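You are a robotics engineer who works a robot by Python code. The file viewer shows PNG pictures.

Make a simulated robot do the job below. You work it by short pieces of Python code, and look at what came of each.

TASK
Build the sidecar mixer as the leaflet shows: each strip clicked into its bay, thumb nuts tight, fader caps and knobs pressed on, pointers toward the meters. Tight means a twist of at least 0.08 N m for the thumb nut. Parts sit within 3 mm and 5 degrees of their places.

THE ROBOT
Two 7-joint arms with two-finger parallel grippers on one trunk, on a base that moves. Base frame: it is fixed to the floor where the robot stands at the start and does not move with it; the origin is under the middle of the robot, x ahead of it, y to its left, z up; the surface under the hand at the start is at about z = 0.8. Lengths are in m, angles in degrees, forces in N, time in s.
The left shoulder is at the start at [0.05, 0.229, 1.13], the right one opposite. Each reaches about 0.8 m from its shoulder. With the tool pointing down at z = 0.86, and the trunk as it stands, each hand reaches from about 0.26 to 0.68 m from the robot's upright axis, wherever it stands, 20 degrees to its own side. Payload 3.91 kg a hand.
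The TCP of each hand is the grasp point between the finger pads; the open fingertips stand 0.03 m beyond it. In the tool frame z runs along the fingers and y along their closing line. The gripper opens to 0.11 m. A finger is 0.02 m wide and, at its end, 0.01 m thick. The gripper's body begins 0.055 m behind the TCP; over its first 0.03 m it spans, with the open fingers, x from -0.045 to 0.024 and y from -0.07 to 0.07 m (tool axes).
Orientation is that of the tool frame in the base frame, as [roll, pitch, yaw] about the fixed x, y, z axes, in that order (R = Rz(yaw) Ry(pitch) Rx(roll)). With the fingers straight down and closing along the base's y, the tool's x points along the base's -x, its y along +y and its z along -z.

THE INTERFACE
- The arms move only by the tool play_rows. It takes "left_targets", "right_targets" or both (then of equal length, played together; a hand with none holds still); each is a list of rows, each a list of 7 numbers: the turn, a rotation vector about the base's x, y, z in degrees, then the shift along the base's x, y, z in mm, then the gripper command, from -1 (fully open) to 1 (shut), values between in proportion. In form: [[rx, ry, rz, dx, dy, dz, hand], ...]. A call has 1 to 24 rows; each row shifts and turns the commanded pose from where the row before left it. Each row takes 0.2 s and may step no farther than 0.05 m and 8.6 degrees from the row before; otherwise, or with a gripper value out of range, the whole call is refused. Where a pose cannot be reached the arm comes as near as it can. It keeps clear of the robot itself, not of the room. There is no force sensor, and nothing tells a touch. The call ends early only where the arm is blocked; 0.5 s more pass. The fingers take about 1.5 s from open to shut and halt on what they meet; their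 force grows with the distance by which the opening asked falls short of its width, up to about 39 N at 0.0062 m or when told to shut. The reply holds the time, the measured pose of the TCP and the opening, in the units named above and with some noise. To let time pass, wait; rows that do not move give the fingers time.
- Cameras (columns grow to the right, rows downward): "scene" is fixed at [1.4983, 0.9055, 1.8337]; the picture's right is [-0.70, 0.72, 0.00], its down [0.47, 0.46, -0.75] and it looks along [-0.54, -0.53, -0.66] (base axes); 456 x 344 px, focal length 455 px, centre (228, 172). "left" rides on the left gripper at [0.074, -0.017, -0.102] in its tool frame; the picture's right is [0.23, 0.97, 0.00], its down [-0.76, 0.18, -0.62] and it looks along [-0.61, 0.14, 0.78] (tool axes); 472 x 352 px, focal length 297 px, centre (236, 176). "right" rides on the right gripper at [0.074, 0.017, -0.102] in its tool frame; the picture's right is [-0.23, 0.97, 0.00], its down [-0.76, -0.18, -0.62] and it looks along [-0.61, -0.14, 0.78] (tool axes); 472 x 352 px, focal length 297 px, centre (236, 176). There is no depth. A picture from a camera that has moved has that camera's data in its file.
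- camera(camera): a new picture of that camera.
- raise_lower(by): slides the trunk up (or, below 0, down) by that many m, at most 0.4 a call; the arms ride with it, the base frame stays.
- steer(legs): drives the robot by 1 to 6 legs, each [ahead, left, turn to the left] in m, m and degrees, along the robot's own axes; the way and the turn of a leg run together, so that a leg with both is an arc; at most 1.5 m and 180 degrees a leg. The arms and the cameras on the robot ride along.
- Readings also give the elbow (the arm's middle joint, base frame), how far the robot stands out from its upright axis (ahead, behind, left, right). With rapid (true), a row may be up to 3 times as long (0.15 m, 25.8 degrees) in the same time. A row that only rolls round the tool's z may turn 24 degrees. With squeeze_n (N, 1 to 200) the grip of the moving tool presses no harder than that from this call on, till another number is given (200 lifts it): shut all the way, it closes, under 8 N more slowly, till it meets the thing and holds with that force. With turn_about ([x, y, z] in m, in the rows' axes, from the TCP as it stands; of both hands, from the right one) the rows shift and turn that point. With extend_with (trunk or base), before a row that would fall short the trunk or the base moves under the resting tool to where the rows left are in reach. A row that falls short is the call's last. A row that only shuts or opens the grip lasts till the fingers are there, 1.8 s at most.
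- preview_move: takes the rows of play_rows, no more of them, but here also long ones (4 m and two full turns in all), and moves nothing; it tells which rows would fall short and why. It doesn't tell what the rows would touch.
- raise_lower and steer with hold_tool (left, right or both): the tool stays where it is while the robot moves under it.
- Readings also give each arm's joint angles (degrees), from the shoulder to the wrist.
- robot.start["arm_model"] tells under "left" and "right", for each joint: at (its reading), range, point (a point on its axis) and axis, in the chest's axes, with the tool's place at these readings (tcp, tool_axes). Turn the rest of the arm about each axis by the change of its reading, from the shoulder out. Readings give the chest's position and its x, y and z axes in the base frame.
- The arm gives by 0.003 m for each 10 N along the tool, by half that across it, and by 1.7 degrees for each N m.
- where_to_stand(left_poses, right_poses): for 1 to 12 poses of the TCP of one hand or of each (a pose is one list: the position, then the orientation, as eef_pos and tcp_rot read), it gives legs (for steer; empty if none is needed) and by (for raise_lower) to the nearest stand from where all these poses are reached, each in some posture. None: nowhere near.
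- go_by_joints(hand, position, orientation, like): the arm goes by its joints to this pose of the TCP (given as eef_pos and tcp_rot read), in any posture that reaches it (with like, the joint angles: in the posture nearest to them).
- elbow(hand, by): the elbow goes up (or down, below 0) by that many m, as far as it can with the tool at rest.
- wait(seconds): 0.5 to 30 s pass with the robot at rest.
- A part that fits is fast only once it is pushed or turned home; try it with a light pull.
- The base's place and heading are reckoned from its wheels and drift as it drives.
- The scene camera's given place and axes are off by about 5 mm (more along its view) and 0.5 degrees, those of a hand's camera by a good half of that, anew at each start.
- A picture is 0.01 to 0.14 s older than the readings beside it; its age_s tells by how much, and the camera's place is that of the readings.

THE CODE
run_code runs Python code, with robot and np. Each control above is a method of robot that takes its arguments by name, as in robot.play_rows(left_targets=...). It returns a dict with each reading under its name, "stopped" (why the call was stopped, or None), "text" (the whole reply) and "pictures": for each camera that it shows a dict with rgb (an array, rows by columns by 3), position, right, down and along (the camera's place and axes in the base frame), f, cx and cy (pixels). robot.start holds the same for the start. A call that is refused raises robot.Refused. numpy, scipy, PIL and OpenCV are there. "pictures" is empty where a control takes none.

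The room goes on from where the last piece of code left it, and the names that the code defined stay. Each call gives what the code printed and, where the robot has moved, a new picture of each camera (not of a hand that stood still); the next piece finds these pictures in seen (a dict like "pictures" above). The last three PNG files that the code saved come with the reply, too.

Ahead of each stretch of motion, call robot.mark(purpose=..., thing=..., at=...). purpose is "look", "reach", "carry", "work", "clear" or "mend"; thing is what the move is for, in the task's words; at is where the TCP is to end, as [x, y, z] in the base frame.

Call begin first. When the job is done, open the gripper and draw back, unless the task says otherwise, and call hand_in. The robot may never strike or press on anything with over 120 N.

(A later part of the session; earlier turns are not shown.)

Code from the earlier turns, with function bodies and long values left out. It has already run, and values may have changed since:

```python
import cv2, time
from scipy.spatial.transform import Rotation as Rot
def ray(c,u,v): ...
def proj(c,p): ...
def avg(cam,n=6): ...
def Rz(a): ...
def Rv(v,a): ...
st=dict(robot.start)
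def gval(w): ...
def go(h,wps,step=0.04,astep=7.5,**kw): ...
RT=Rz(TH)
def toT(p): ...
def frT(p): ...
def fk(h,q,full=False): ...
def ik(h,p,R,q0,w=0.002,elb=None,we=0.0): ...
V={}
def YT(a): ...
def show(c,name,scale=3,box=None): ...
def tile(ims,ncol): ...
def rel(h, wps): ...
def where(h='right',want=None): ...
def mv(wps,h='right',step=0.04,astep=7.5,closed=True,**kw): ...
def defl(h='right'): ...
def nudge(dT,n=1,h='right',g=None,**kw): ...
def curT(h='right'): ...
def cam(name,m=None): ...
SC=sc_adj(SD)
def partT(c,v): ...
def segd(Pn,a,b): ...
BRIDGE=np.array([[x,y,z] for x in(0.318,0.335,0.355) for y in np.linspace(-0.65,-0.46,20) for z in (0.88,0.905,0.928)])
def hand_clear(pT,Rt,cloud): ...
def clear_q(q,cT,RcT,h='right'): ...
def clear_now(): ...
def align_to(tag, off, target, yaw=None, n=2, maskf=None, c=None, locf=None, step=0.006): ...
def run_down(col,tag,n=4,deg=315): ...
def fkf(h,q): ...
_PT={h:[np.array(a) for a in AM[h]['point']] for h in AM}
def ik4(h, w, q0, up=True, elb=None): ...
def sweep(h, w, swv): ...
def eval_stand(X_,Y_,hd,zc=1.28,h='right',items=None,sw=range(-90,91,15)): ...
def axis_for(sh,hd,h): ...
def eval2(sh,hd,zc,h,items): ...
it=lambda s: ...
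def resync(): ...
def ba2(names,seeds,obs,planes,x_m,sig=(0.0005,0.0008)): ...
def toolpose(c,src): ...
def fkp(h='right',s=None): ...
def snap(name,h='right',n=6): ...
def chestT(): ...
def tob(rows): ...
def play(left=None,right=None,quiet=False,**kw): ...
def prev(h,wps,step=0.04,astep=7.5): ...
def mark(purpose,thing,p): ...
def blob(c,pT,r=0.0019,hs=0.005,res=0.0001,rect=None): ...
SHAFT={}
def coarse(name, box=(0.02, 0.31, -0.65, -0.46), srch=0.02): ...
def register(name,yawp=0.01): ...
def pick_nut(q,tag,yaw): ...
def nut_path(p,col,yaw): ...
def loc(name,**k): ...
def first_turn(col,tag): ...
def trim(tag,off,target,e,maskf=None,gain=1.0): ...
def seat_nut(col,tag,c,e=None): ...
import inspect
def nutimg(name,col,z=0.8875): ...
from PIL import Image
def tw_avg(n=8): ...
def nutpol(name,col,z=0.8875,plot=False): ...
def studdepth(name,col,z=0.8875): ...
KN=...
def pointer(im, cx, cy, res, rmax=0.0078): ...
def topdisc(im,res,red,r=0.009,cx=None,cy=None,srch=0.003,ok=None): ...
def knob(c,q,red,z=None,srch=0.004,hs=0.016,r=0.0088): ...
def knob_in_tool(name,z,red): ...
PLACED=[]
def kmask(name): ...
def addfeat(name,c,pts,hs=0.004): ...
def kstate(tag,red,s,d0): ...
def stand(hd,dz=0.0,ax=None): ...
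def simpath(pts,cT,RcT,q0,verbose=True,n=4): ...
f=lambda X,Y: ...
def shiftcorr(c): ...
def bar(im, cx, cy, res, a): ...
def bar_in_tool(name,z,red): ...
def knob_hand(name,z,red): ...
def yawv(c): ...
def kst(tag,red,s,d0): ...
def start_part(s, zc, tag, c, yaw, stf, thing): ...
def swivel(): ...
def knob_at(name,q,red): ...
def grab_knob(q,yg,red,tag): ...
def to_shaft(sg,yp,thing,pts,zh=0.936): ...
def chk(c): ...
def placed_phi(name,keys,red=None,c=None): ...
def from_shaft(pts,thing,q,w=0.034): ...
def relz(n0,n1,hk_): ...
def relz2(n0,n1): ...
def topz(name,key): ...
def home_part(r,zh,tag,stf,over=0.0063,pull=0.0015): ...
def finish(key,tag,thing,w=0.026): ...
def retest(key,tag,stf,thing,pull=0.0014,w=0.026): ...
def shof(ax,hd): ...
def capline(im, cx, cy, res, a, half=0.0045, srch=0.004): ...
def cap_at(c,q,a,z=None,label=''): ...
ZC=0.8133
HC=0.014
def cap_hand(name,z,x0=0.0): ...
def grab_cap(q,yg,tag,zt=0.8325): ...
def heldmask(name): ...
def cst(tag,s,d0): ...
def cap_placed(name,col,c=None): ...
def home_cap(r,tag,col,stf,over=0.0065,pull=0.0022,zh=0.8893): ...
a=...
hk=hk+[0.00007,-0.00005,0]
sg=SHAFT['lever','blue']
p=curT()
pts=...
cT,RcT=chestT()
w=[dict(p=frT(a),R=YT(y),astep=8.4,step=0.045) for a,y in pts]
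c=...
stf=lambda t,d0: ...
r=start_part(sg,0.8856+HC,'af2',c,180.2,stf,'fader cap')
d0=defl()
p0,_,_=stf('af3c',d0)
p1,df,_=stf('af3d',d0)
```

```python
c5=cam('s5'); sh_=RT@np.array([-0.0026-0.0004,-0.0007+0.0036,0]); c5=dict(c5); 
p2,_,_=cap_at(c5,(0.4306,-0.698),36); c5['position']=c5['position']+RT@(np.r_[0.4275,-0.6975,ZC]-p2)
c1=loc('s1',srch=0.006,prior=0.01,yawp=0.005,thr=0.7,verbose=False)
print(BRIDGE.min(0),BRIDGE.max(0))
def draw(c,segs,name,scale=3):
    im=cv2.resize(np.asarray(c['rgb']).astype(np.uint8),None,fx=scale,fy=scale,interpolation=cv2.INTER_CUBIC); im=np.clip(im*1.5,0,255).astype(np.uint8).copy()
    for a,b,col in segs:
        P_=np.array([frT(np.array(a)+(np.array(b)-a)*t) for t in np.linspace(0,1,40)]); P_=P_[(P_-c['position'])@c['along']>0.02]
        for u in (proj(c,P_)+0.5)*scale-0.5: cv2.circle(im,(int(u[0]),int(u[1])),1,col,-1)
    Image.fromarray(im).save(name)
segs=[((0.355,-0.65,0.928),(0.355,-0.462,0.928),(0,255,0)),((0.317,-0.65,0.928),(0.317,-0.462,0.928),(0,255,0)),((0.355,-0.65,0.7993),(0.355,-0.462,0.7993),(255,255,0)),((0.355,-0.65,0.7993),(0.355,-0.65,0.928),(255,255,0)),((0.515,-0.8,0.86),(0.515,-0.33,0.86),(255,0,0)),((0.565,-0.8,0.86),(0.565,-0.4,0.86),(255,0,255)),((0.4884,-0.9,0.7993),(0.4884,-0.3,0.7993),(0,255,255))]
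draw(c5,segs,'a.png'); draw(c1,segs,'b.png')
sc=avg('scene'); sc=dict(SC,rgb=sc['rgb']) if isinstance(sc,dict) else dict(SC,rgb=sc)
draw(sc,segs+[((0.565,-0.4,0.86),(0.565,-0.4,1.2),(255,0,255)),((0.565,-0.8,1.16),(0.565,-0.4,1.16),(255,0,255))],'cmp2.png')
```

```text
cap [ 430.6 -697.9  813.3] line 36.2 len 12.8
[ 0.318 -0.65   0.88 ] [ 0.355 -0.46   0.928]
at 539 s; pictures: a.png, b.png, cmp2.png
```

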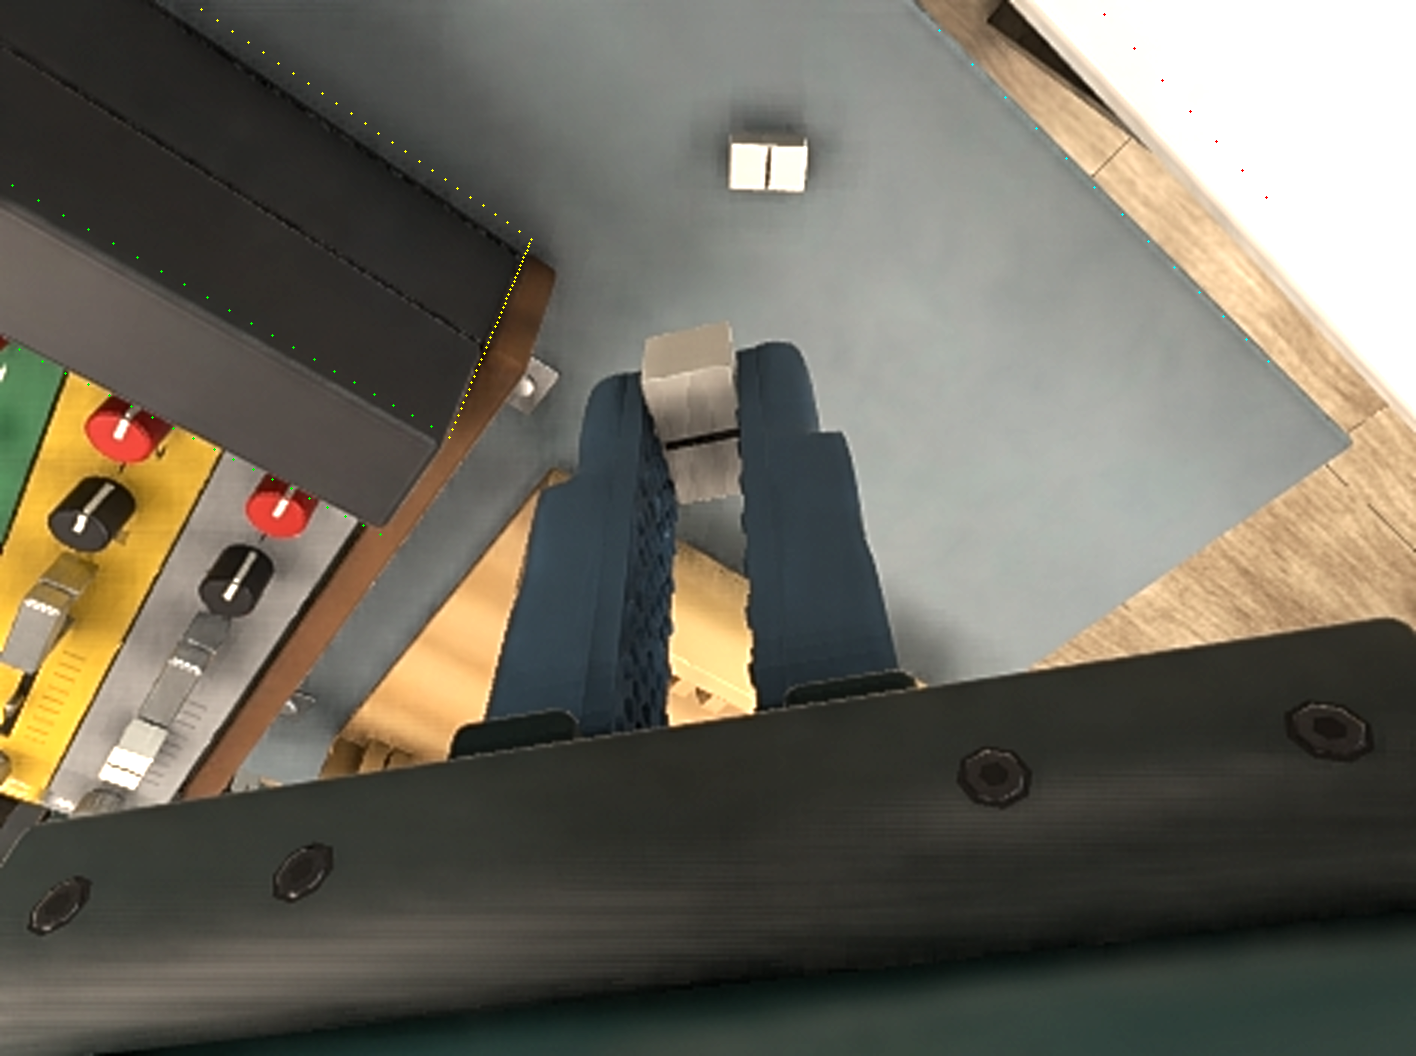

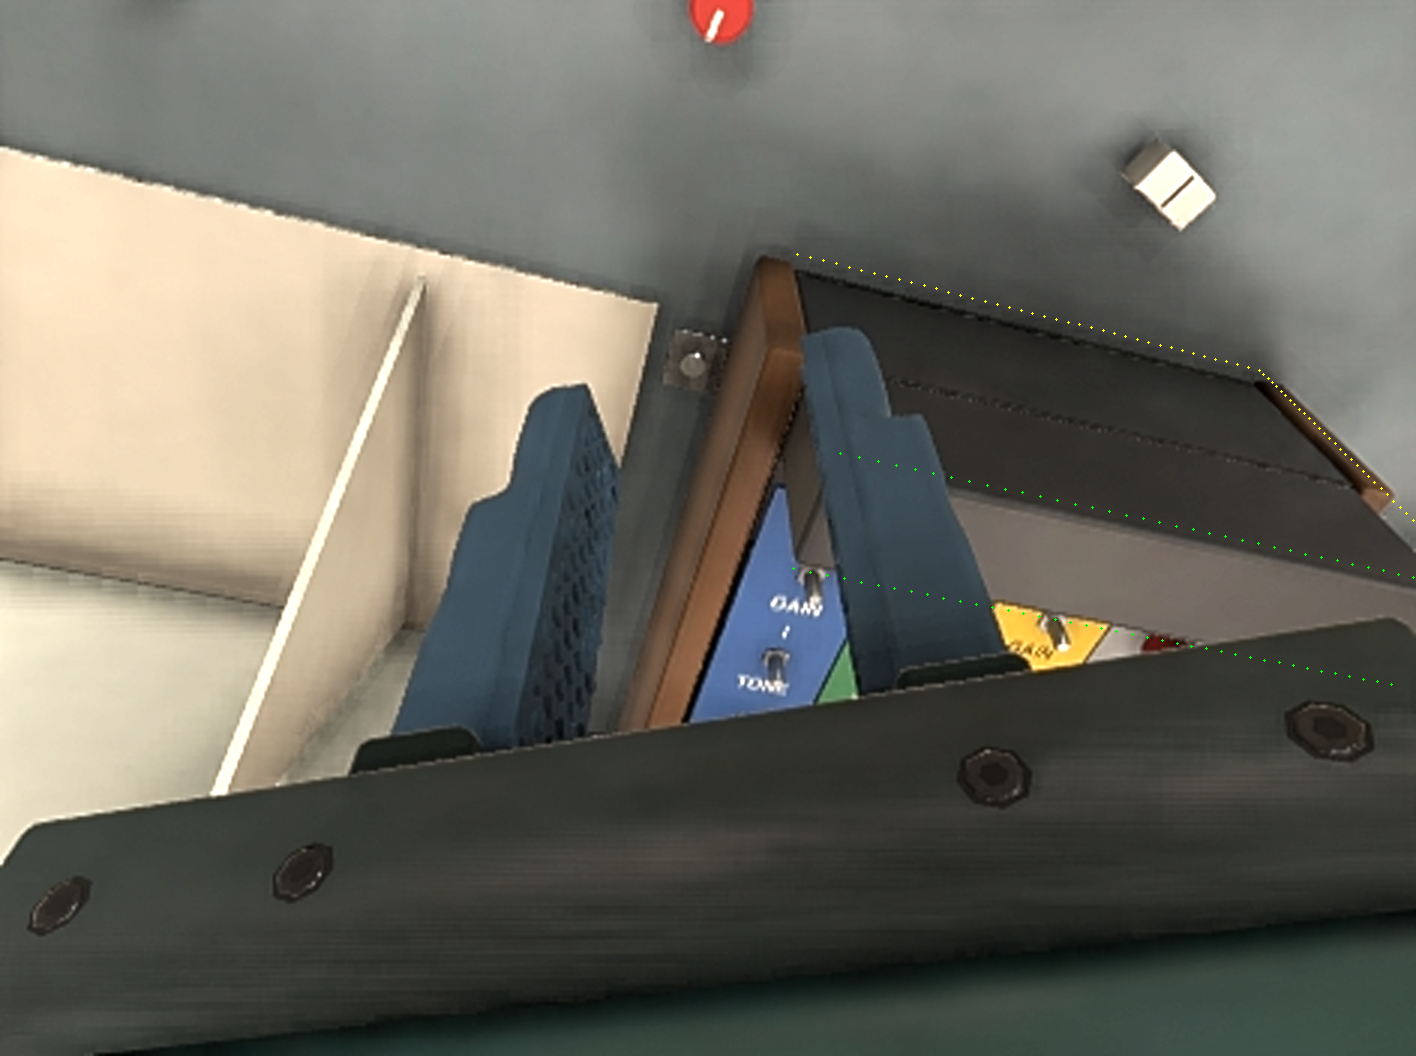

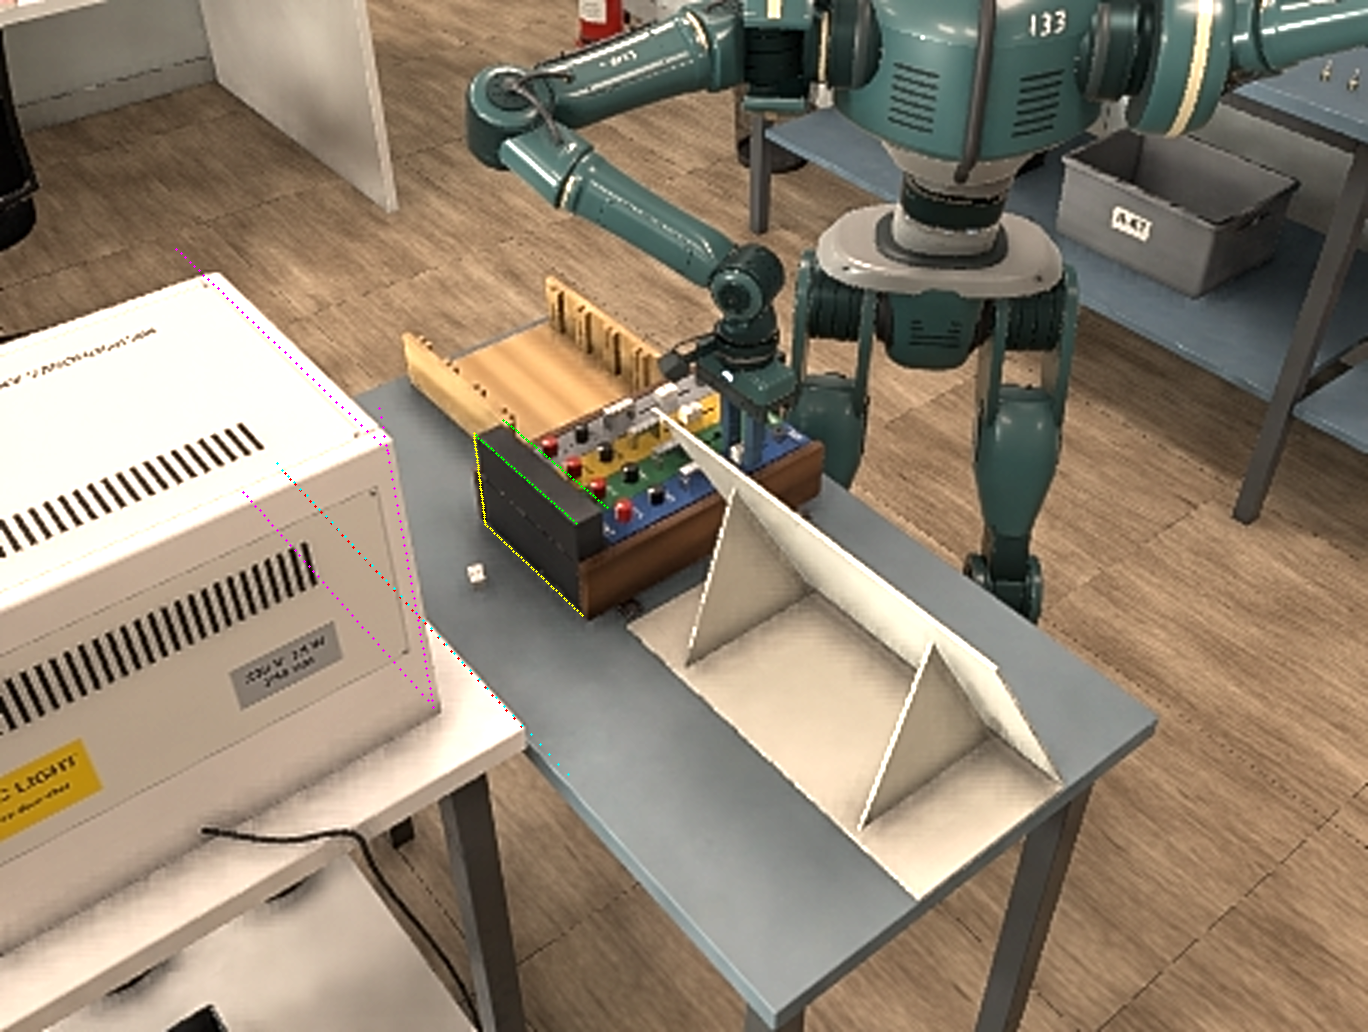

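```python
def tri2(obs):
    A=np.zeros((3,3)); b=np.zeros(3)
    for c,u in obs:
        o,d=ray(c,*u); d=d/np.linalg.norm(d); M=np.eye(3)-np.outer(d,d); A+=M; b+=M@o
    X=np.linalg.solve(A,b); return np.round(toT(X),4),[round(float(np.linalg.norm(proj(c,X)-np.array(u))),1) for c,u in obs]
show(V['s2'],'a.png',8,(340,90,472,220)); show(sc,'b.png',10,(110,190,200,270))
p,R=fkp(); segs=[]
def box(lo,hi,col):
    C=[toT(p+R@np.array([x,y,z])) for x in(lo[0],hi[0]) for y in(lo[1],hi[1]) for z in(lo[2],hi[2])]
    return [(C[i],C[j],col) for i in range(8) for j in range(i+1,8) if bin(i^j).count('1')==1]
segs=box((-0.024,-0.064,-0.10),(0.024,0.064,-0.055),(0,255,0))+box((-0.046,-0.025,-0.10),(0,0.025,-0.058),(255,255,0))+box((0.03,0.0,-0.14),(0.105,0.037,-0.09),(255,0,255))
draw(sc,segs,'tmp.png',scale=12); im=Image.open('tmp.png').crop((212*12,80*12,280*12,160*12)); im0=Image.fromarray(np.clip(np.asarray(sc['rgb'])*2.0,0,255).astype(np.uint8)).crop((212,80,280,160)).resize((816,960),Image.BICUBIC)
Image.fromarray(np.hstack([np.asarray(im),np.asarray(im0)])).save('cmp2.png')
import os; os.remove('tmp.png')
```

```text
at 539 s; pictures: a.png, b.png, cmp2.png
```

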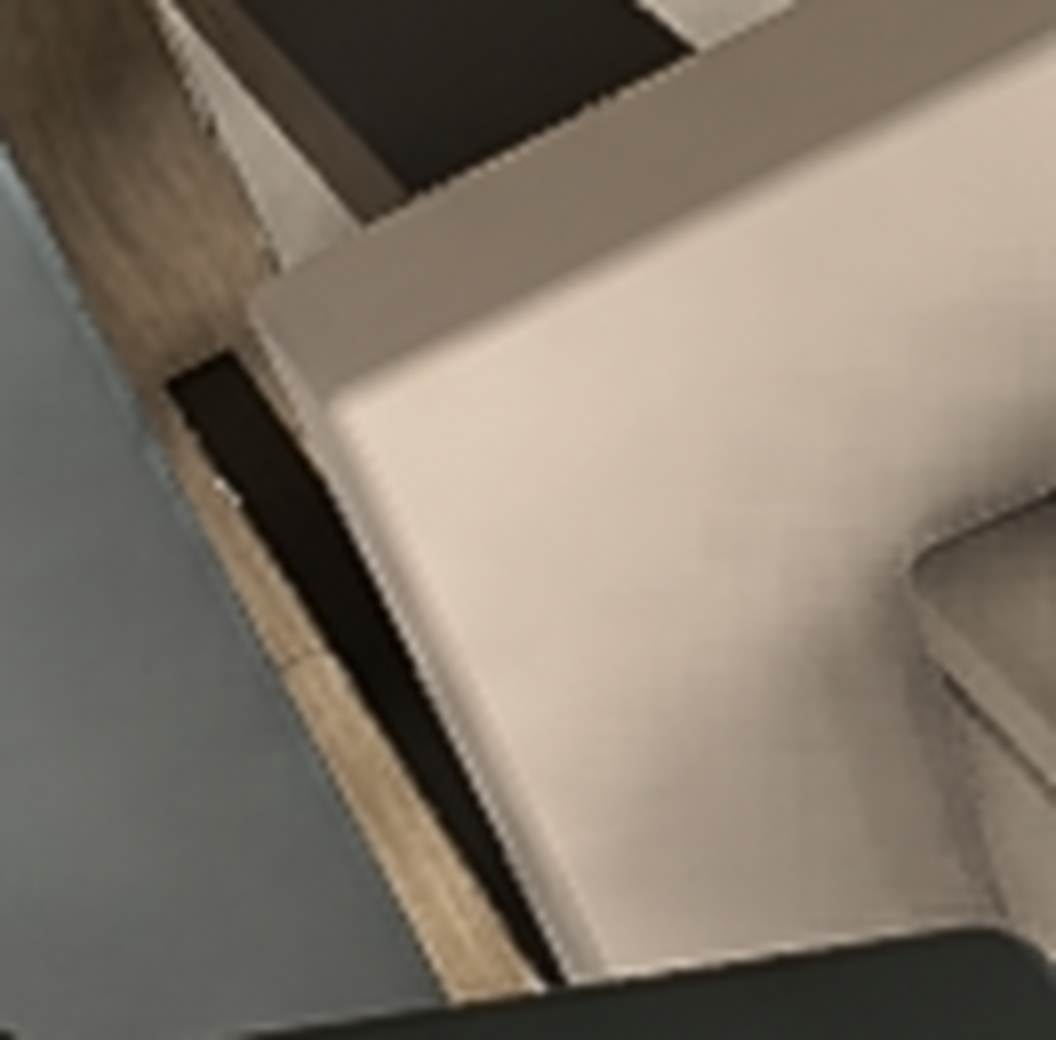

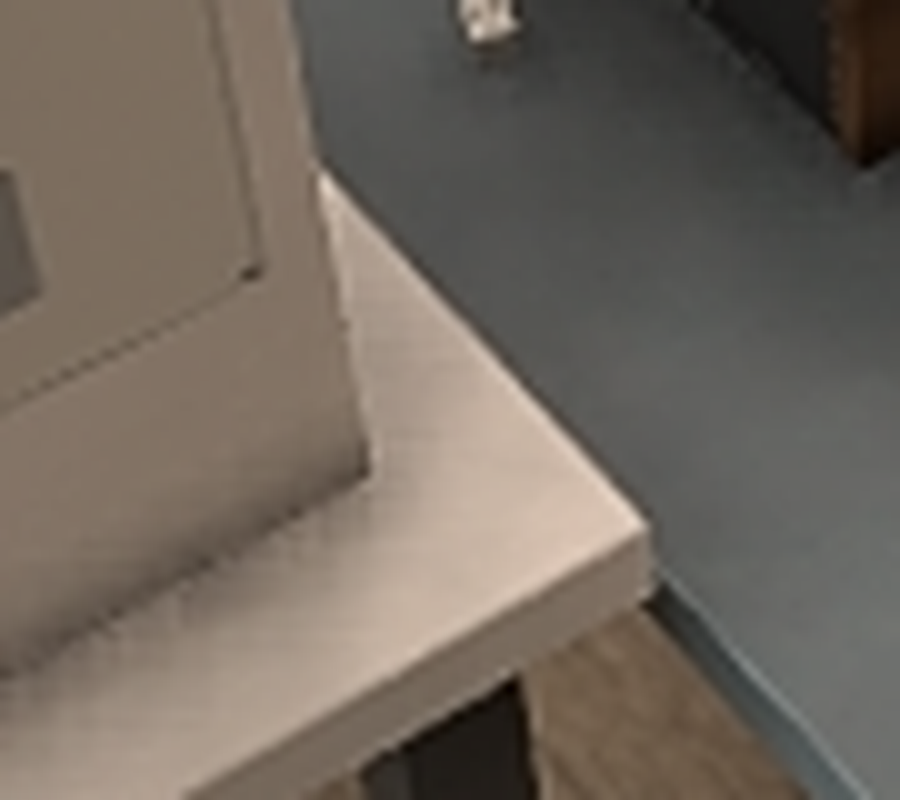

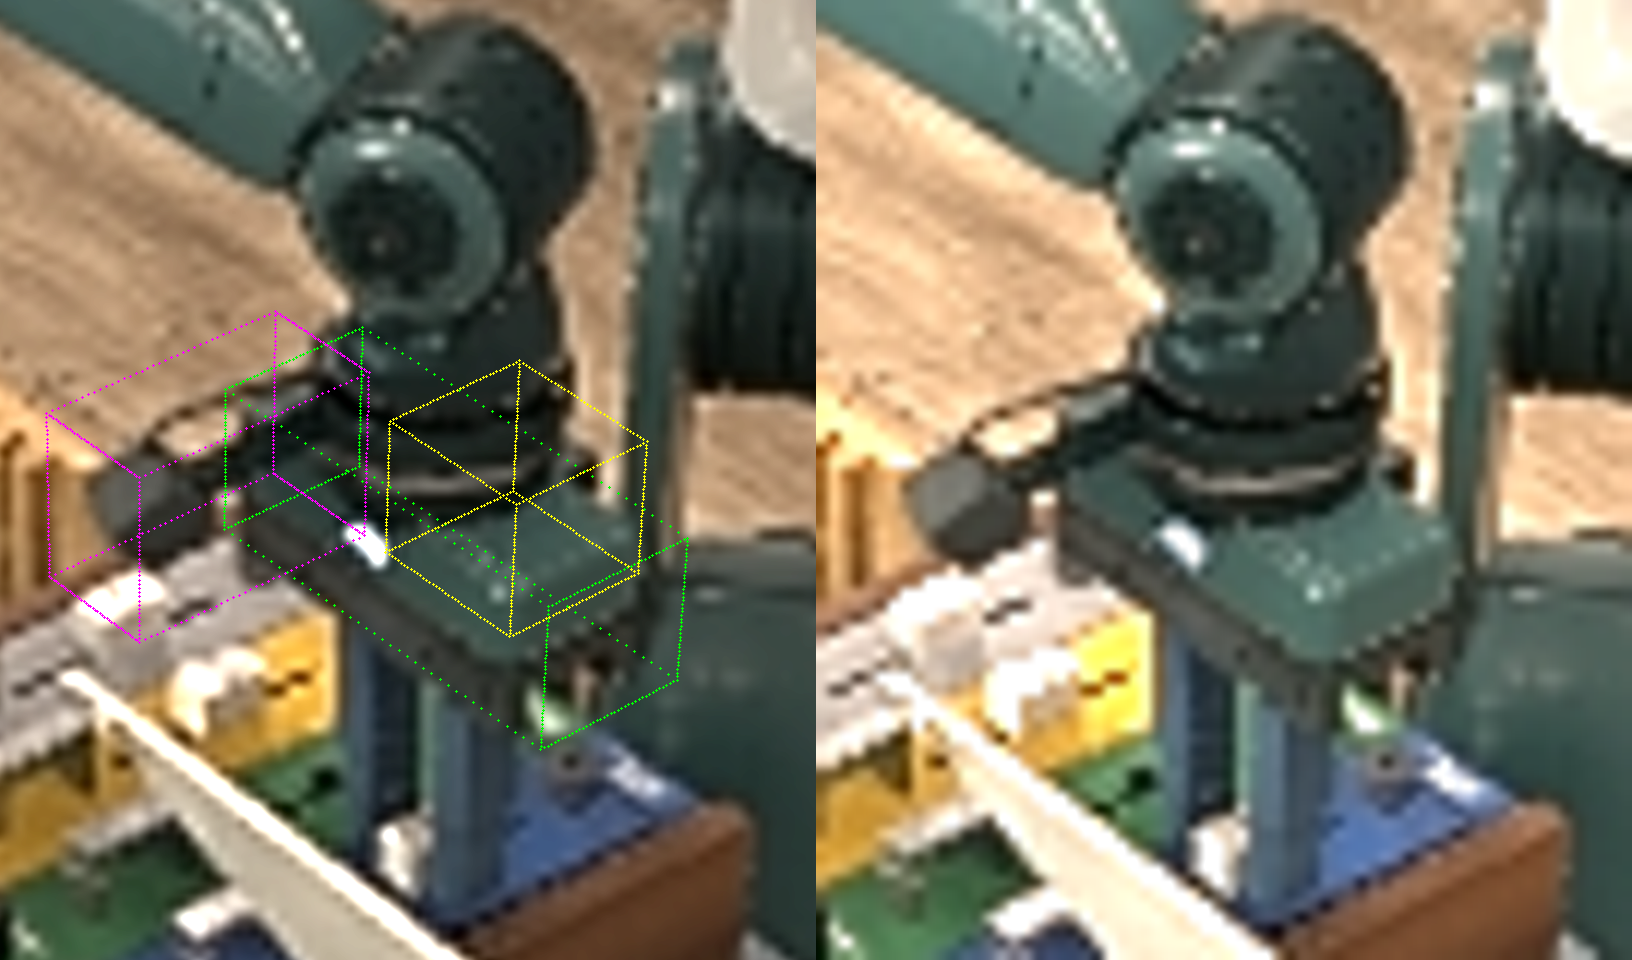

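```python
c2=dict(cam('s2')); c2['position']=c2['position']+RT@np.array([-0.001,-0.003,0])
print('machine',tri2([(c2,(453.5,161.4)),(sc,(146.3,236.7))])); print('bench',tri2([(c2,(381.4,140.1)),(sc,(174.0,242.0))]))
g=np.mgrid
BR2=np.array([(x,y,z) for x in(0.318,0.335,0.352) for y in np.arange(-0.65,-0.459,0.003) for z in np.arange(0.80,0.9281,0.004)])
def cloud(x,zs): return np.array([(x,y,z) for y in np.arange(-0.75,-0.39,0.005) for z in zs])
def RL(yaw,lean): return Rv(YT(yaw)[:,1],lean)@YT(yaw)
print('lean +10: tool z in table frame',RT.T@RL(157,10)[:,2])
KN['cap1']=(0.4092,-0.5734)
for lean in (0,-5,-8,-10,-12):
    R_=RT.T@RL(157,lean); tcp=np.r_[KN['cap1'],0.8095]-R_@np.array([-0.002,0,0.0232])
    print(lean,np.round(R_[:,2],2),np.round(tcp,4),'bridge',{k:round(v*1000) for k,v in hand_clear(tcp,R_,BR2).items()},'machine',round(min(hand_clear(tcp,R_,cloud(0.55,np.arange(0.83,1.17,0.005))).values())*1000),'wrist dist %.3f'%np.linalg.norm(tcp-0.19*R_[:,2]-(chestT()[1]@_PT['right'][1]+chestT()[0])))
```

```text
machine (array([ 0.5593, -0.4011,  0.8499]), [0.2, 0.1])
bench (array([ 0.5073, -0.3409,  0.8421]), [0.9, 0.4])
lean +10: tool z in table frame [ 0.1598 -0.0678 -0.9848]
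0 [ 0.  0. -1.] [ 0.411  -0.5742  0.8327] bridge {'body': 12, 'motor': 7, 'cam': 72, 'wrist': 17, 'fing': 32} machine 42 wrist dist 0.561
-5 [-0.08  0.03 -1.  ] [ 0.4129 -0.575   0.8324] bridge {'body': 18, 'motor': 14, 'cam': 81, 'wrist': 27, 'fing': 32} machine 30 wrist dist 0.575
-8 [-0.13  0.05 -0.99] [ 0.414  -0.5754  0.8322] bridge {'body': 22, 'motor': 18, 'cam': 86, 'wrist': 33, 'fing': 32} machine 22 wrist dist 0.584
-10 [-0.16  0.07 -0.98] [ 0.4147 -0.5757  0.832 ] bridge {'body': 25, 'motor': 21, 'cam': 90, 'wrist': 37, 'fing': 31} machine 18 wrist dist 0.590
-12 [-0.19  0.08 -0.98] [ 0.4154 -0.576   0.8318] bridge {'body': 27, 'motor': 23, 'cam': 93, 'wrist': 41, 'fing': 31} machine 14 wrist dist 0.596
at 539 s; pictures: none, as the robot has not moved
```

```python
Rg=RL(157,-8); R_=RT.T@Rg; offg=np.array([-0.002,0,0.0232])
tcp=np.r_[KN['cap1'],0.8113]-R_@offg; print(tcp)
mark('reach','fader cap',frT(tcp)); p=curT()
w=[dict(p=frT(p+[0,0,0.03]),step=0.015),dict(p=frT((0.15,-0.52,0.965)),R=YT(176),g=gval(0.036),step=0.045),dict(p=frT((0.33,-0.57,0.99)),R=YT(163),step=0.045),dict(p=frT((0.41,-0.575,0.975)),R=RL(157,-4)),dict(p=frT(tcp+[0,0,0.075]),R=Rg,step=0.03)]
MACH=cloud(0.559,np.arange(0.85,1.17,0.005))
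def simR(w,q0):
    cT,RcT=chestT(); q=np.array(q0,float); p0,R0=fkp()
    for x in w:
        p1=x['p']; R1=x.get('R',R0); mn={}; em=0
        for t in np.linspace(0,1,5)[1:]:
            pp=toT(p0+(p1-p0)*t); Rr=RT.T@Rot.from_rotvec(Rot.from_matrix(R1@R0.T).as_rotvec()*t).as_matrix()@R0
            q,e=ik('right',RcT.T@(pp-cT),RcT.T@Rr,q); em=max(em,e); o,el=clear_q(q,cT,RcT); pts_=fk('right',q,True)[2]@RcT.T+cT
            o['bridge']=round(min(hand_clear(pp,Rr,BR2).values())*1000); o['mach']=round(min(hand_clear(pp,Rr,MACH).values())*1000); o['fore-br']=round((segd(BR2,pts_[3],pts_[5])-0.036)*1000)
            for k,v in o.items(): mn[k]=min(mn.get(k,999),v)
        print(np.round(toT(p1),3),np.round(q).astype(int),'e%.2f'%em,{k:v for k,v in mn.items() if v<70},np.round(el,2)); p0,R0=p1,R1
simR(w+[dict(p=frT(tcp))],st['right_joint angles']); print(prev('right',rel('right',w+[dict(p=frT(tcp),step=0.03)])))
```

```text
[ 0.414  -0.5754  0.834 ]
[ 0.112 -0.486  0.941] [  88   58 -110  126 -105   73  115] e0.00 {'fing': 59} [ 0.21 -0.75  1.22]
[ 0.15  -0.52   0.965] [  91   68 -109  126 -101   75  108] e0.00 {'fing': 68} [ 0.2  -0.81  1.24]
[ 0.33 -0.57  0.99] [  94   73 -106   94  -90   78   83] e0.00 {'body': 63, 'bridge': 28} [ 0.19 -0.83  1.24]
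[ 0.41  -0.575  0.975] [  90   64 -105   66  -80   78   69] e0.00 {'bridge': 24, 'mach': 44} [ 0.21 -0.78  1.23]
[ 0.414 -0.575  0.909] [  80   58 -104   55  -73   72   61] e0.00 {'bridge': 30, 'mach': 31} [ 0.21 -0.75  1.2 ]
[ 0.414 -0.575  0.834] [  70   51 -103   42  -69   66   54] e0.00 {'bridge': 18, 'mach': 31} [ 0.21 -0.72  1.16]
18 every row is in reach
True
at 539 s; pictures: scene
```

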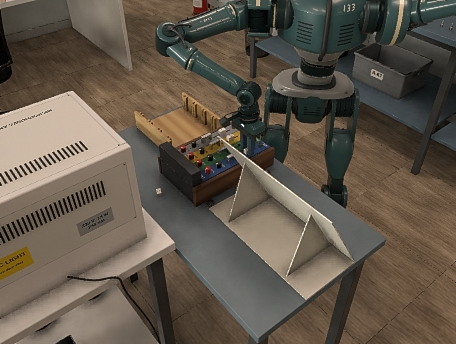

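```python
mv(w+[dict(p=frT(tcp+[0.001,0,0.04]),step=0.02)]); snap('ag0h'); c=cam('ag0h'); p,a,v=cap_at(c,KN['cap1'],-23)
pp,Rr=fkp(); print({k:round(x*1000) for k,x in hand_clear(toT(pp),RT.T@Rr,BR2).items()})
draw(c,[((0.351,-0.65,0.7993),(0.351,-0.462,0.7993),(255,255,0))],'a.png',2)
```

```text
T mm [ 414.  -576.5  874.2] yaw 156.84 tiltY 7.29 tiltX 3.13 open 36.2 q [  74   55 -102   49  -73   69   58] t 543.1 err [-1.  -1.1  0.2] 
 cap [ 408.9 -572.1  813.3] line -23.0 len 12.4
{'body': 22, 'motor': 20, 'cam': 92, 'wrist': 45, 'fing': 32}
at 543 s; pictures: scene, right, a.png
```

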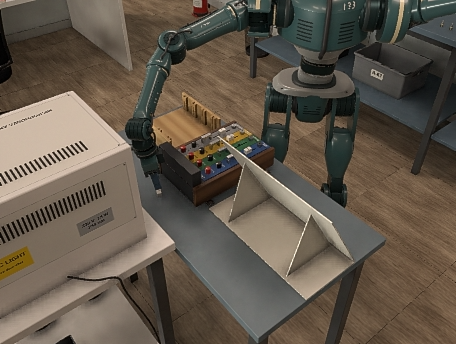

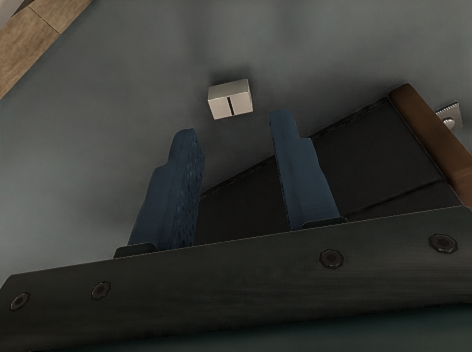

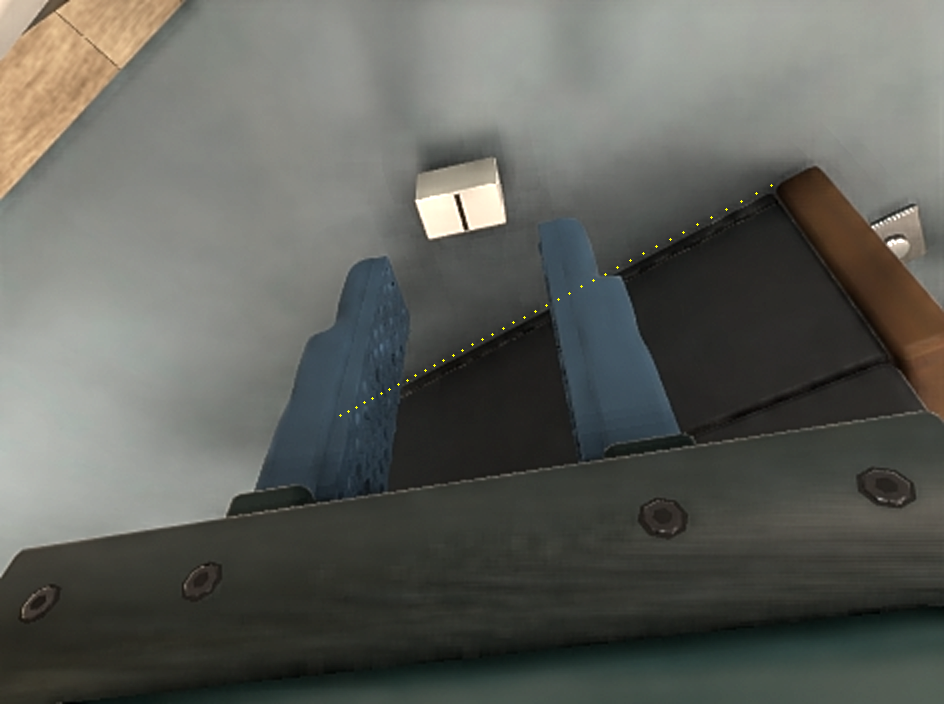

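```python
tcp=np.r_[p[:2],0.8110]-R_@np.array([-0.0012,0,0.0232])
mv([dict(p=frT(tcp+[0,0,0.013]),R=Rg,step=0.015),dict(p=frT(tcp),step=0.007)]); z0=curT()[2]
go('right',[dict(g=1.0,n=1)],quiet=True,squeeze_n=200); snap('ag0g'); c=cam('ag0g'); pt_,Rt_=toolpose(V['ag0g'],'est'); dz=(z0-curT()[2])/2
pc,ac,v=cap_at(c,p,-23,z=ZC-dz); hk=Rt_.T@(frT(pc)-pt_); Rcap=Rt_.T@RT@Rz(ac-90)
print('in hand',np.round(hk*1000,2),'open',st['right_opening'],z0,curT()[2]); where(); Image.fromarray(v).resize((800,800)).save('cmp2.png')
```

```text
T mm [ 413.  -574.9  833.5] yaw 156.85 tiltY 7.30 tiltX 3.06 open 36.2 q [  68   50 -101   41  -71   66   54] t 544.1 err [-0.  -1.  -0.3] 
 cap [ 408.6 -571.9  813.3] line -23.1 len 12.2
in hand [-2.77 -0.3  20.82] open 0.0232 0.833549860534185 0.8335247195899209
T mm [ 413.6 -574.4  833.5] yaw 156.90 tiltY 7.34 tiltX 3.09 open 23.2 q [  68   50 -101   41  -71   66   54] t 544.9
at 545 s; pictures: scene, right, cmp2.png
```

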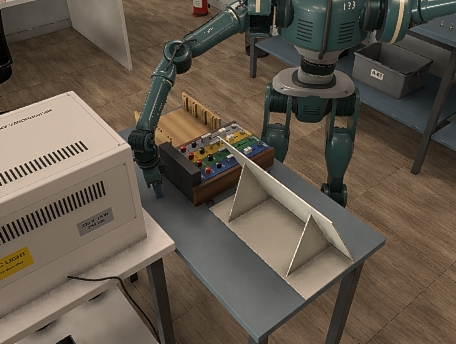

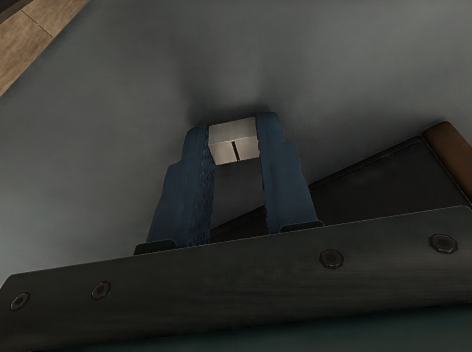

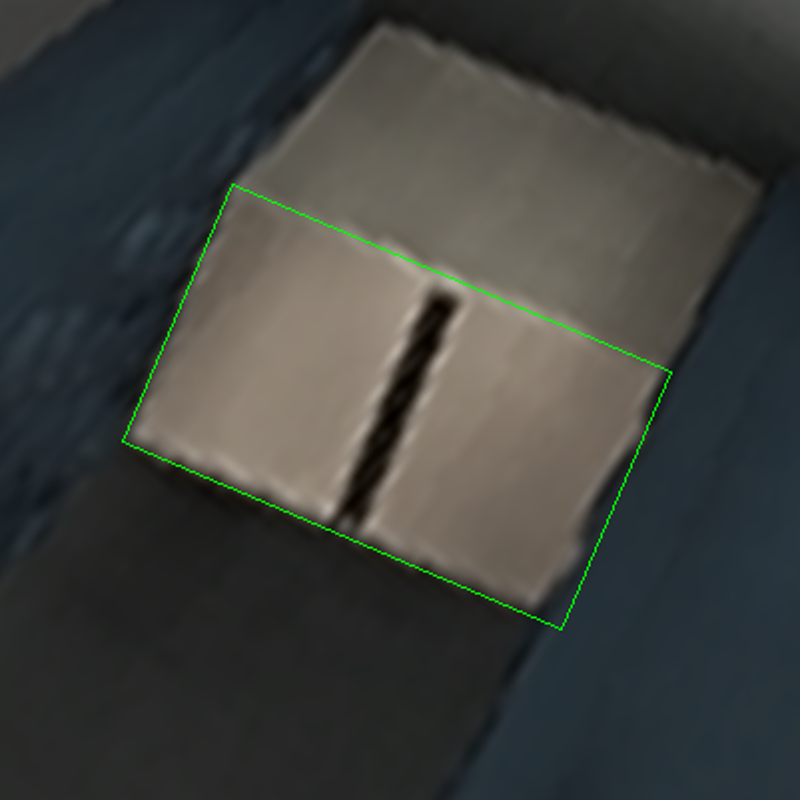

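```python
hk=hk+np.array([0.0003,0.0001,0]); RP=lambda psi: RT@Rz(psi)@Rcap.T
sg=SHAFT['lever','green']; Rp=RP(0); tP=lambda z: frT((sg[0],sg[1],z))-Rp@hk
mark('carry','fader cap',tP(0.8895)); p=curT(); ps0=ac-90
w=[dict(p=frT(p+[0.001,0,0.03]),R=RP(ps0),step=0.018),dict(p=frT(p+[0.002,0,0.15]),R=RP(ps0),step=0.04),dict(p=frT((0.30,-0.59,0.992)),R=RP(ps0+20),astep=8.4),dict(p=frT((0.14,-0.575,0.965)),R=RP(-25),astep=8.4),dict(p=tP(0.927),R=Rp,astep=8.4),dict(p=tP(0.910),R=Rp,step=0.012)]
simR(w+[dict(p=tP(0.889))],st['right_joint angles']); print(prev('right',rel('right',w)), RT.T@Rp[:,2])
```

```text
[ 0.415 -0.574  0.864] [  72   53 -101   47  -72   68   57] e0.00 {'bridge': 18, 'mach': 31} [ 0.21 -0.73  1.18]
[ 0.416 -0.574  0.984] [  87   62 -101   60  -77   81   65] e0.00 {'bridge': 33, 'mach': 30} [ 0.21 -0.77  1.23]
[ 0.3   -0.59   0.992] [  90   77 -101   97  -84   81   66] e0.00 {'bridge': 29, 'mach': 55} [ 0.18 -0.85  1.24]
[ 0.14  -0.575  0.965] [  86   75 -106  129  -99   82   35] e0.00 {'bridge': 48} [ 0.19 -0.84  1.23]
[ 0.109 -0.527  0.947] [  84   61 -108  128 -103   81   24] e0.00 {} [ 0.21 -0.77  1.22]
[ 0.109 -0.527  0.93 ] [  82   60 -109  127 -106   79   24] e0.00 {} [ 0.21 -0.77  1.22]
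[ 0.109 -0.527  0.909] [  80   59 -110  125 -108   77   24] e0.00 {} [ 0.21 -0.76  1.21]
23 every row is in reach
True [ 0.0011 -0.1385 -0.9904]
at 545 s; pictures: scene
```

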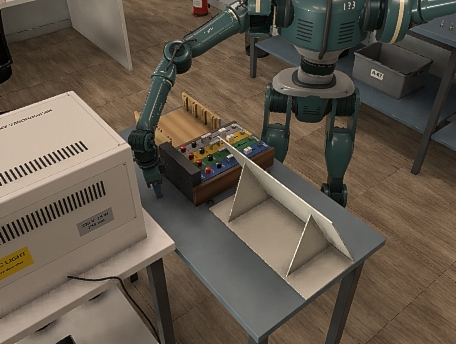

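```python
mv(w); snap('ag1'); V['ag1']['mask']=kmask('ag1'); c=loc('ag1',prior=0.002); pt=partT(c,hk); print(np.round((pt-sg)*1000,1))
pc,ac2,v=cap_at(c,pt,90,z=pt[2]); print('seen minus expected',np.round((pc-pt)*1000,2),'cap frame',np.round(Rot.from_matrix(RT.T@c['tp'][1]@Rcap).as_euler('zyx',degrees=True),2)); sl0=pc-pt
show(V['ag1'],'a.png',3)
```

```text
T mm [ 107.6 -526.3  931.2] yaw -89.88 tiltY -0.06 tiltX -8.01 open 23.2 q [  84   60 -110  127 -105   79   24] t 550.0 err [-1.6  0.8  0.9] 
ag1 18 T [ 107.8 -525.7  930.6] d [ 0.2  0.6 -0.6] [-0.   -0.11  0.07] res px 0.14
[-1.3  1.5 24.7]
 cap [ 107.6 -531.2  910.3] line 89.9 len 12.0
seen minus expected [-0.11 -0.2   0.  ] cap frame [-0.02 -0.12 -0.04]
at 550 s; pictures: scene, right, a.png
```

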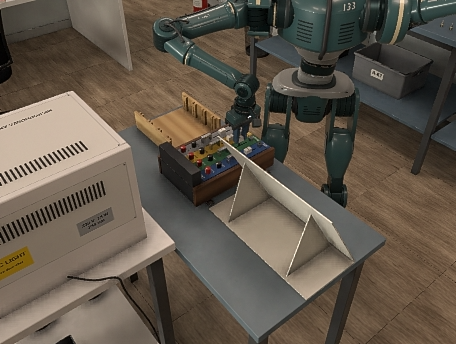

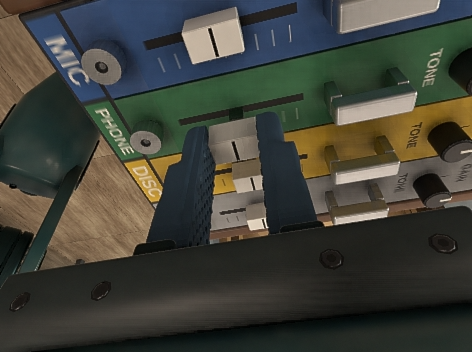

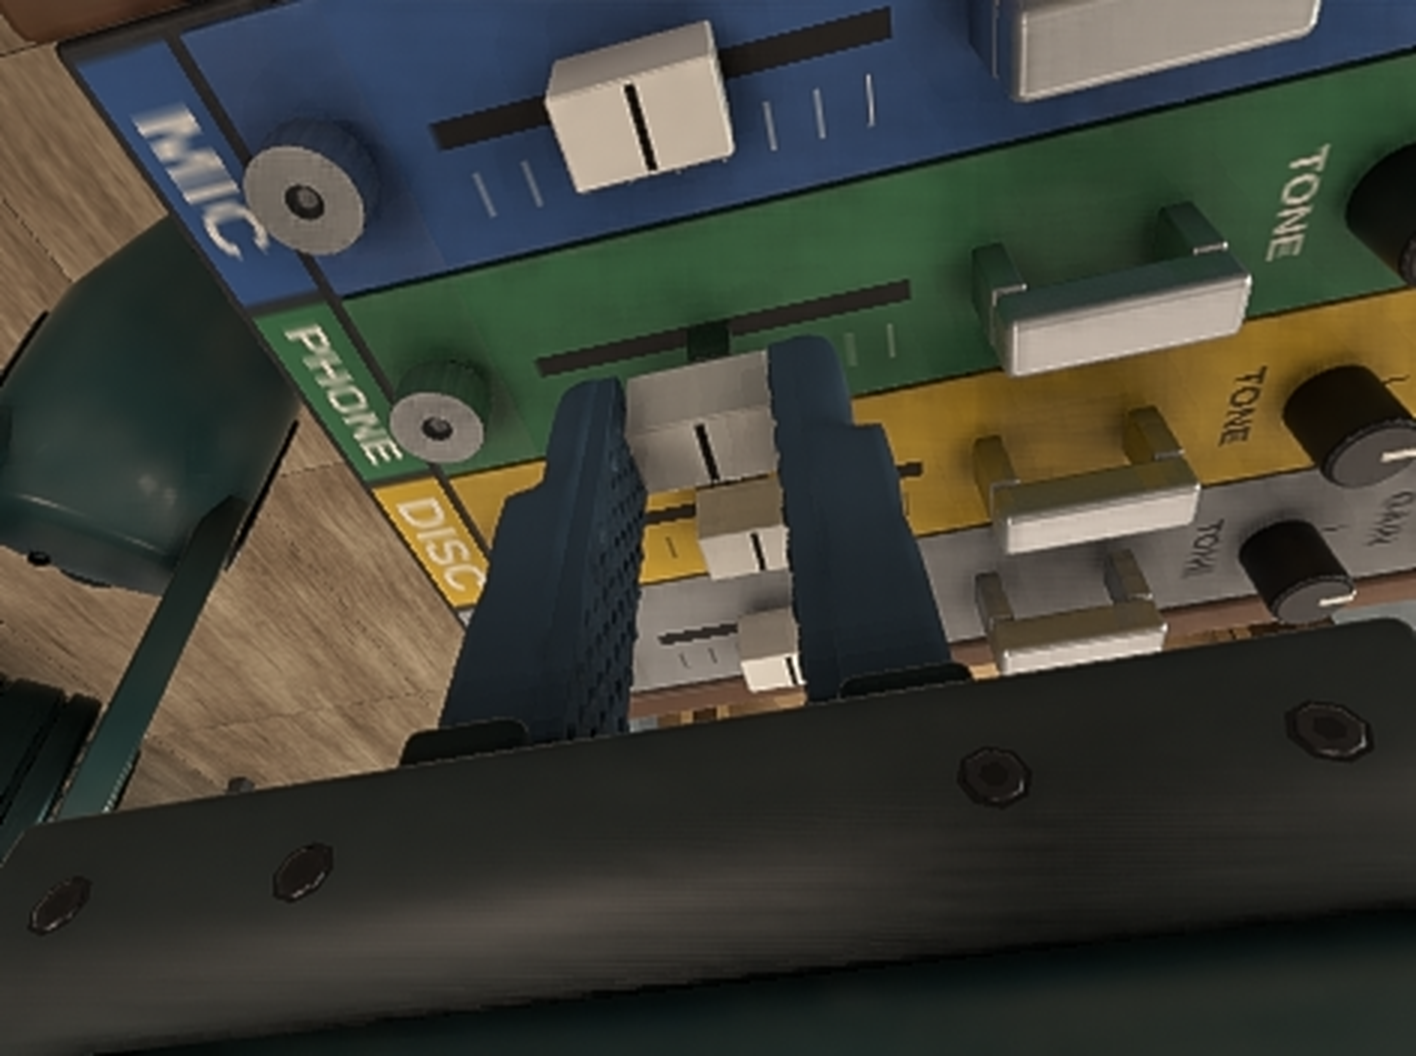

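```python
exec(inspect.getsource(align_to).replace("Rd=YT(yaw_now() if yaw is None else yaw)","Rd=yaw if isinstance(yaw,np.ndarray) else YT(yaw_now() if yaw is None else yaw)"))
import io,contextlib
def cst2(tag,s,d0):
    snap(tag); V[tag]['mask']=kmask(tag); c=loc(tag,verbose=False); pt=partT(c,hk); df=defl()-d0
    with contextlib.redirect_stdout(io.StringIO()): pc,a,v=cap_at(c,pt,90,z=pt[2])
    sl=pc-pt-sl0
    print(tag,'n',c['n'],'top z %.1f'%(pt[2]*1000),'off',np.round((pt-s)[:2]*1000,1),'in hand',np.round(sl[:2]*1000,2),'skew %.1f'%(a-90),'defl',np.round(df*1000,1),st['stopped'] or '')
    return pt-np.r_[s[:2],0],df,sl
stf=lambda t,d0: cst2(t,sg,d0)
r=start_part(sg,0.8856+HC,'ag2',c,Rp,stf,'fader cap')
if r:
    pt,df,d0=r; zc=pt[2]-df[2]/2; zh=0.8893; over=0.0065
    nudge((0,0,zh-over-zc),4); pt,df,sl=stf('ag2c',d0); z1=pt[2]
    if abs(z1-zh)<0.0014 and np.abs(sl).max()<0.0007:
        nudge((0,0,z1+0.0023-(zh-over)),5); pt,df,sl=stf('ag2d',d0); print('  rise %.2f'%((pt[2]-z1)*1000))
```

```text
ag2a n 17 err mm [ 0.29  0.2  -0.23] T mm [ 109.2 -527.5  921.8] yaw -89.90 tiltY -0.19 tiltX -8.09 open 23.2 q [  83   60 -111  126 -106   78   24] t 550.6 
ag2b n 18 top z 896.6 off [-0.6 -0.2] in hand [-0.  0.] skew -0.2 defl [-1.4 -0.4 -0.7] 
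ag2c n 14 top z 888.8 off [-0.1 -0.3] in hand [0. 0.] skew -0.2 defl [-1.  -0.7  6.1] 
ag2d n 14 top z 889.6 off [-0.3 -0.7] in hand [0. 0.] skew -0.1 defl [-0.5 -1.3 -0.9] 
  rise 0.83
at 554 s; pictures: scene, right
```

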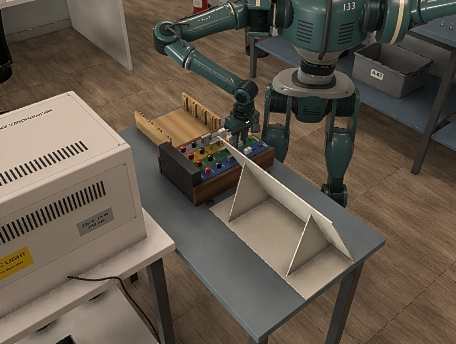

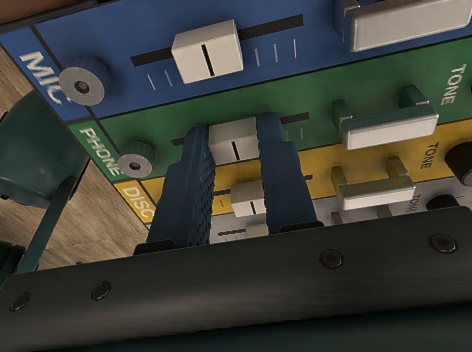

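```python
z2=pt[2]; nudge((0,0,0.0009),2); pt,df,sl=stf('ag3d',d0); print('follows %.2f'%((pt[2]-z2)*1000))
if pt[2]-z2<0.0004:
    finish(('lever','green'),'ag3','fader cap',w=0.034)
    for n in ('ag2c','ag2d','ag3d','ag3o'): cap_placed(n,'green')
    cap_placed('ag3o','blue')
```

```text
ag3d n 14 top z 889.6 off [-0.3 -0.7] in hand [-0.  0.] skew -0.2 defl [-0.4 -1.1 -1.9] 
follows -0.00
  hand sprang [-0.1   1.86  2.17]
ag2c green cap [ 108.9 -532.5  889.3] line 89.8 len 12.0
    off [-0.1  -0.05] as height 889.38 tan 0.89 skew -0.2
ag2d green cap [ 108.6 -533.7  889.3] line 89.9 len 12.0
    off [-0.43 -1.2 ] as height 890.72 tan 0.89 skew -0.1
ag3d green cap [ 108.6 -533.7  889.3] line 89.8 len 12.0
    off [-0.43 -1.2 ] as height 890.72 tan 0.89 skew -0.2
ag3o green cap [ 108.6 -533.9  889.3] line 90.1 len 12.5
    off [-0.44 -1.4 ] as height 890.95 tan 0.88 skew 0.1
ag3o blue cap [ 108.7 -487.2  889.3] line 90.4 len 12.4
    off [-0.34 -0.7 ] as height 890.92 tan 0.48 skew 0.4
at 555 s; pictures: scene, right
```

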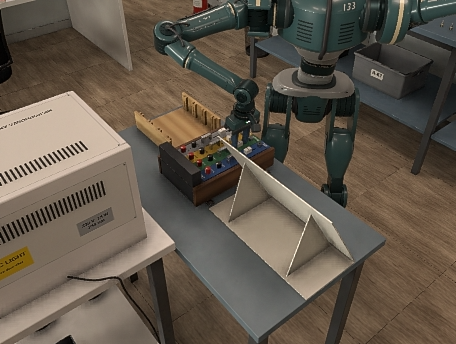

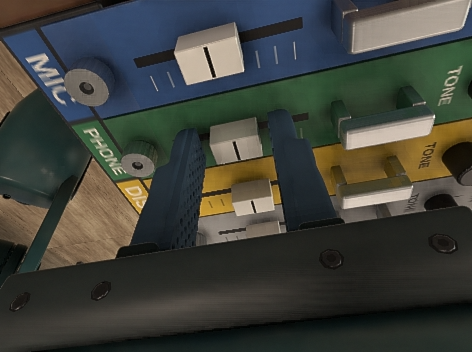

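```python
mark('clear','sidecar mixer',frT((0.17,-0.56,1.06))); p=curT()
w=[dict(p=frT(p+[0,0.002,0.03]),step=0.015),dict(p=frT((0.185,-0.545,0.98)),R=YT(268),g=gval(0.075),step=0.035)]
simR(w+[dict(p=frT((0.17,-0.56,1.06)))],st['right_joint angles'])
mv(w); snap('f0'); V['f0']['mask']=kmask('f0'); c=loc('f0')
keys=[(k,c_) for k in ('gain','tone') for c_ in ('blue','green','yellow','grey')]
ims=placed_phi('f0',keys,c=c); Image.fromarray(tile(ims,4)).resize((1686,843)).save('cmp2.png'); show(V['f0'],'a.png',3)
```

```text
[ 0.108 -0.525  0.942] [  85   61 -109  128 -103   80   24] e0.00 {} [ 0.21 -0.77  1.22]
[ 0.185 -0.545  0.98 ] [  90   75 -105  123  -98   77    6] e0.00 {'cam': 61} [ 0.19 -0.84  1.24]
[ 0.17 -0.56  1.06] [ 99  80 -98 129 -88  89   6] e0.00 {} [ 0.17 -0.86  1.25]
T mm [ 185.6 -544.2  980.9] yaw -92.15 tiltY 0.07 tiltX 0.06 open 74.8 q [  89   75 -104  123  -99   77    6] t 557.1 err [0.6 0.8 0.9] 
f0 23 T [ 185.6 -544.   980.6] d [-0.   0.2 -0.3] [ 0.08 -0.01 -0.03] res px 0.1
code116:5: RuntimeWarning: invalid value encountered in divide
  m=r<rmax; bg=np.median(g[m]); top=np.percentile(g[m],98); w=np.clip((g-bg)/(top-bg)-0.3,0,0.6)*m
code140:10: RuntimeWarning: invalid value encountered in divide
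  pr=P_[i]; bg=np.linspace(pr[:4].mean(),pr[-4:].mean(),len(pr)); w=np.clip((pr-bg)/(pr-bg).max()-0.3,0,0.5); tt.append((w*T_[i]).sum()/w.sum())
code140:13: RuntimeWarning: invalid value encountered in scalar divide
  pr=P_[:,21:32].mean(1); lo=np.median(pr[:15]); hi=np.median(pr[52:70]); i=np.argmax(pr>(lo+hi)/2); s=S[i-1,0]+0.0001*((lo+hi)/2-pr[i-1])/(pr[i]-pr[i-1])
f0 ('gain', 'blue') phi nan (centre-based nan, nan) bar end [nan nan]
f0 ('gain', 'green') phi -0.7 (centre-based -0.4, 0.0) bar end [1.15 0.01]
f0 ('gain', 'yellow') phi 0.0 (centre-based -2.3, 0.2) bar end [ 1.09 -0.19]
f0 ('gain', 'grey') phi -53.4 (centre-based -3.2, -23.0) bar end [3.13 3.15]
code116:5: RuntimeWarning: divide by zero encountered in divide
  m=r<rmax; bg=np.median(g[m]); top=np.percentile(g[m],98); w=np.clip((g-bg)/(top-bg)-0.3,0,0.6)*m
f0 ('tone', 'blue') phi nan (centre-based nan, nan) bar end [nan nan]
f0 ('tone', 'green') phi -0.2 (centre-based -1.9, 0.5) bar end [ 0.99 -0.14]
f0 ('tone', 'yellow') phi -265.1 (centre-based -179.9, -255.2) bar end [2.15 1.91]
f0 ('tone', 'grey') phi -22.9 (centre-based -4.8, -0.3) bar end [1.24 0.49]
at 557 s; pictures: scene, right, cmp2.png, a.png
```

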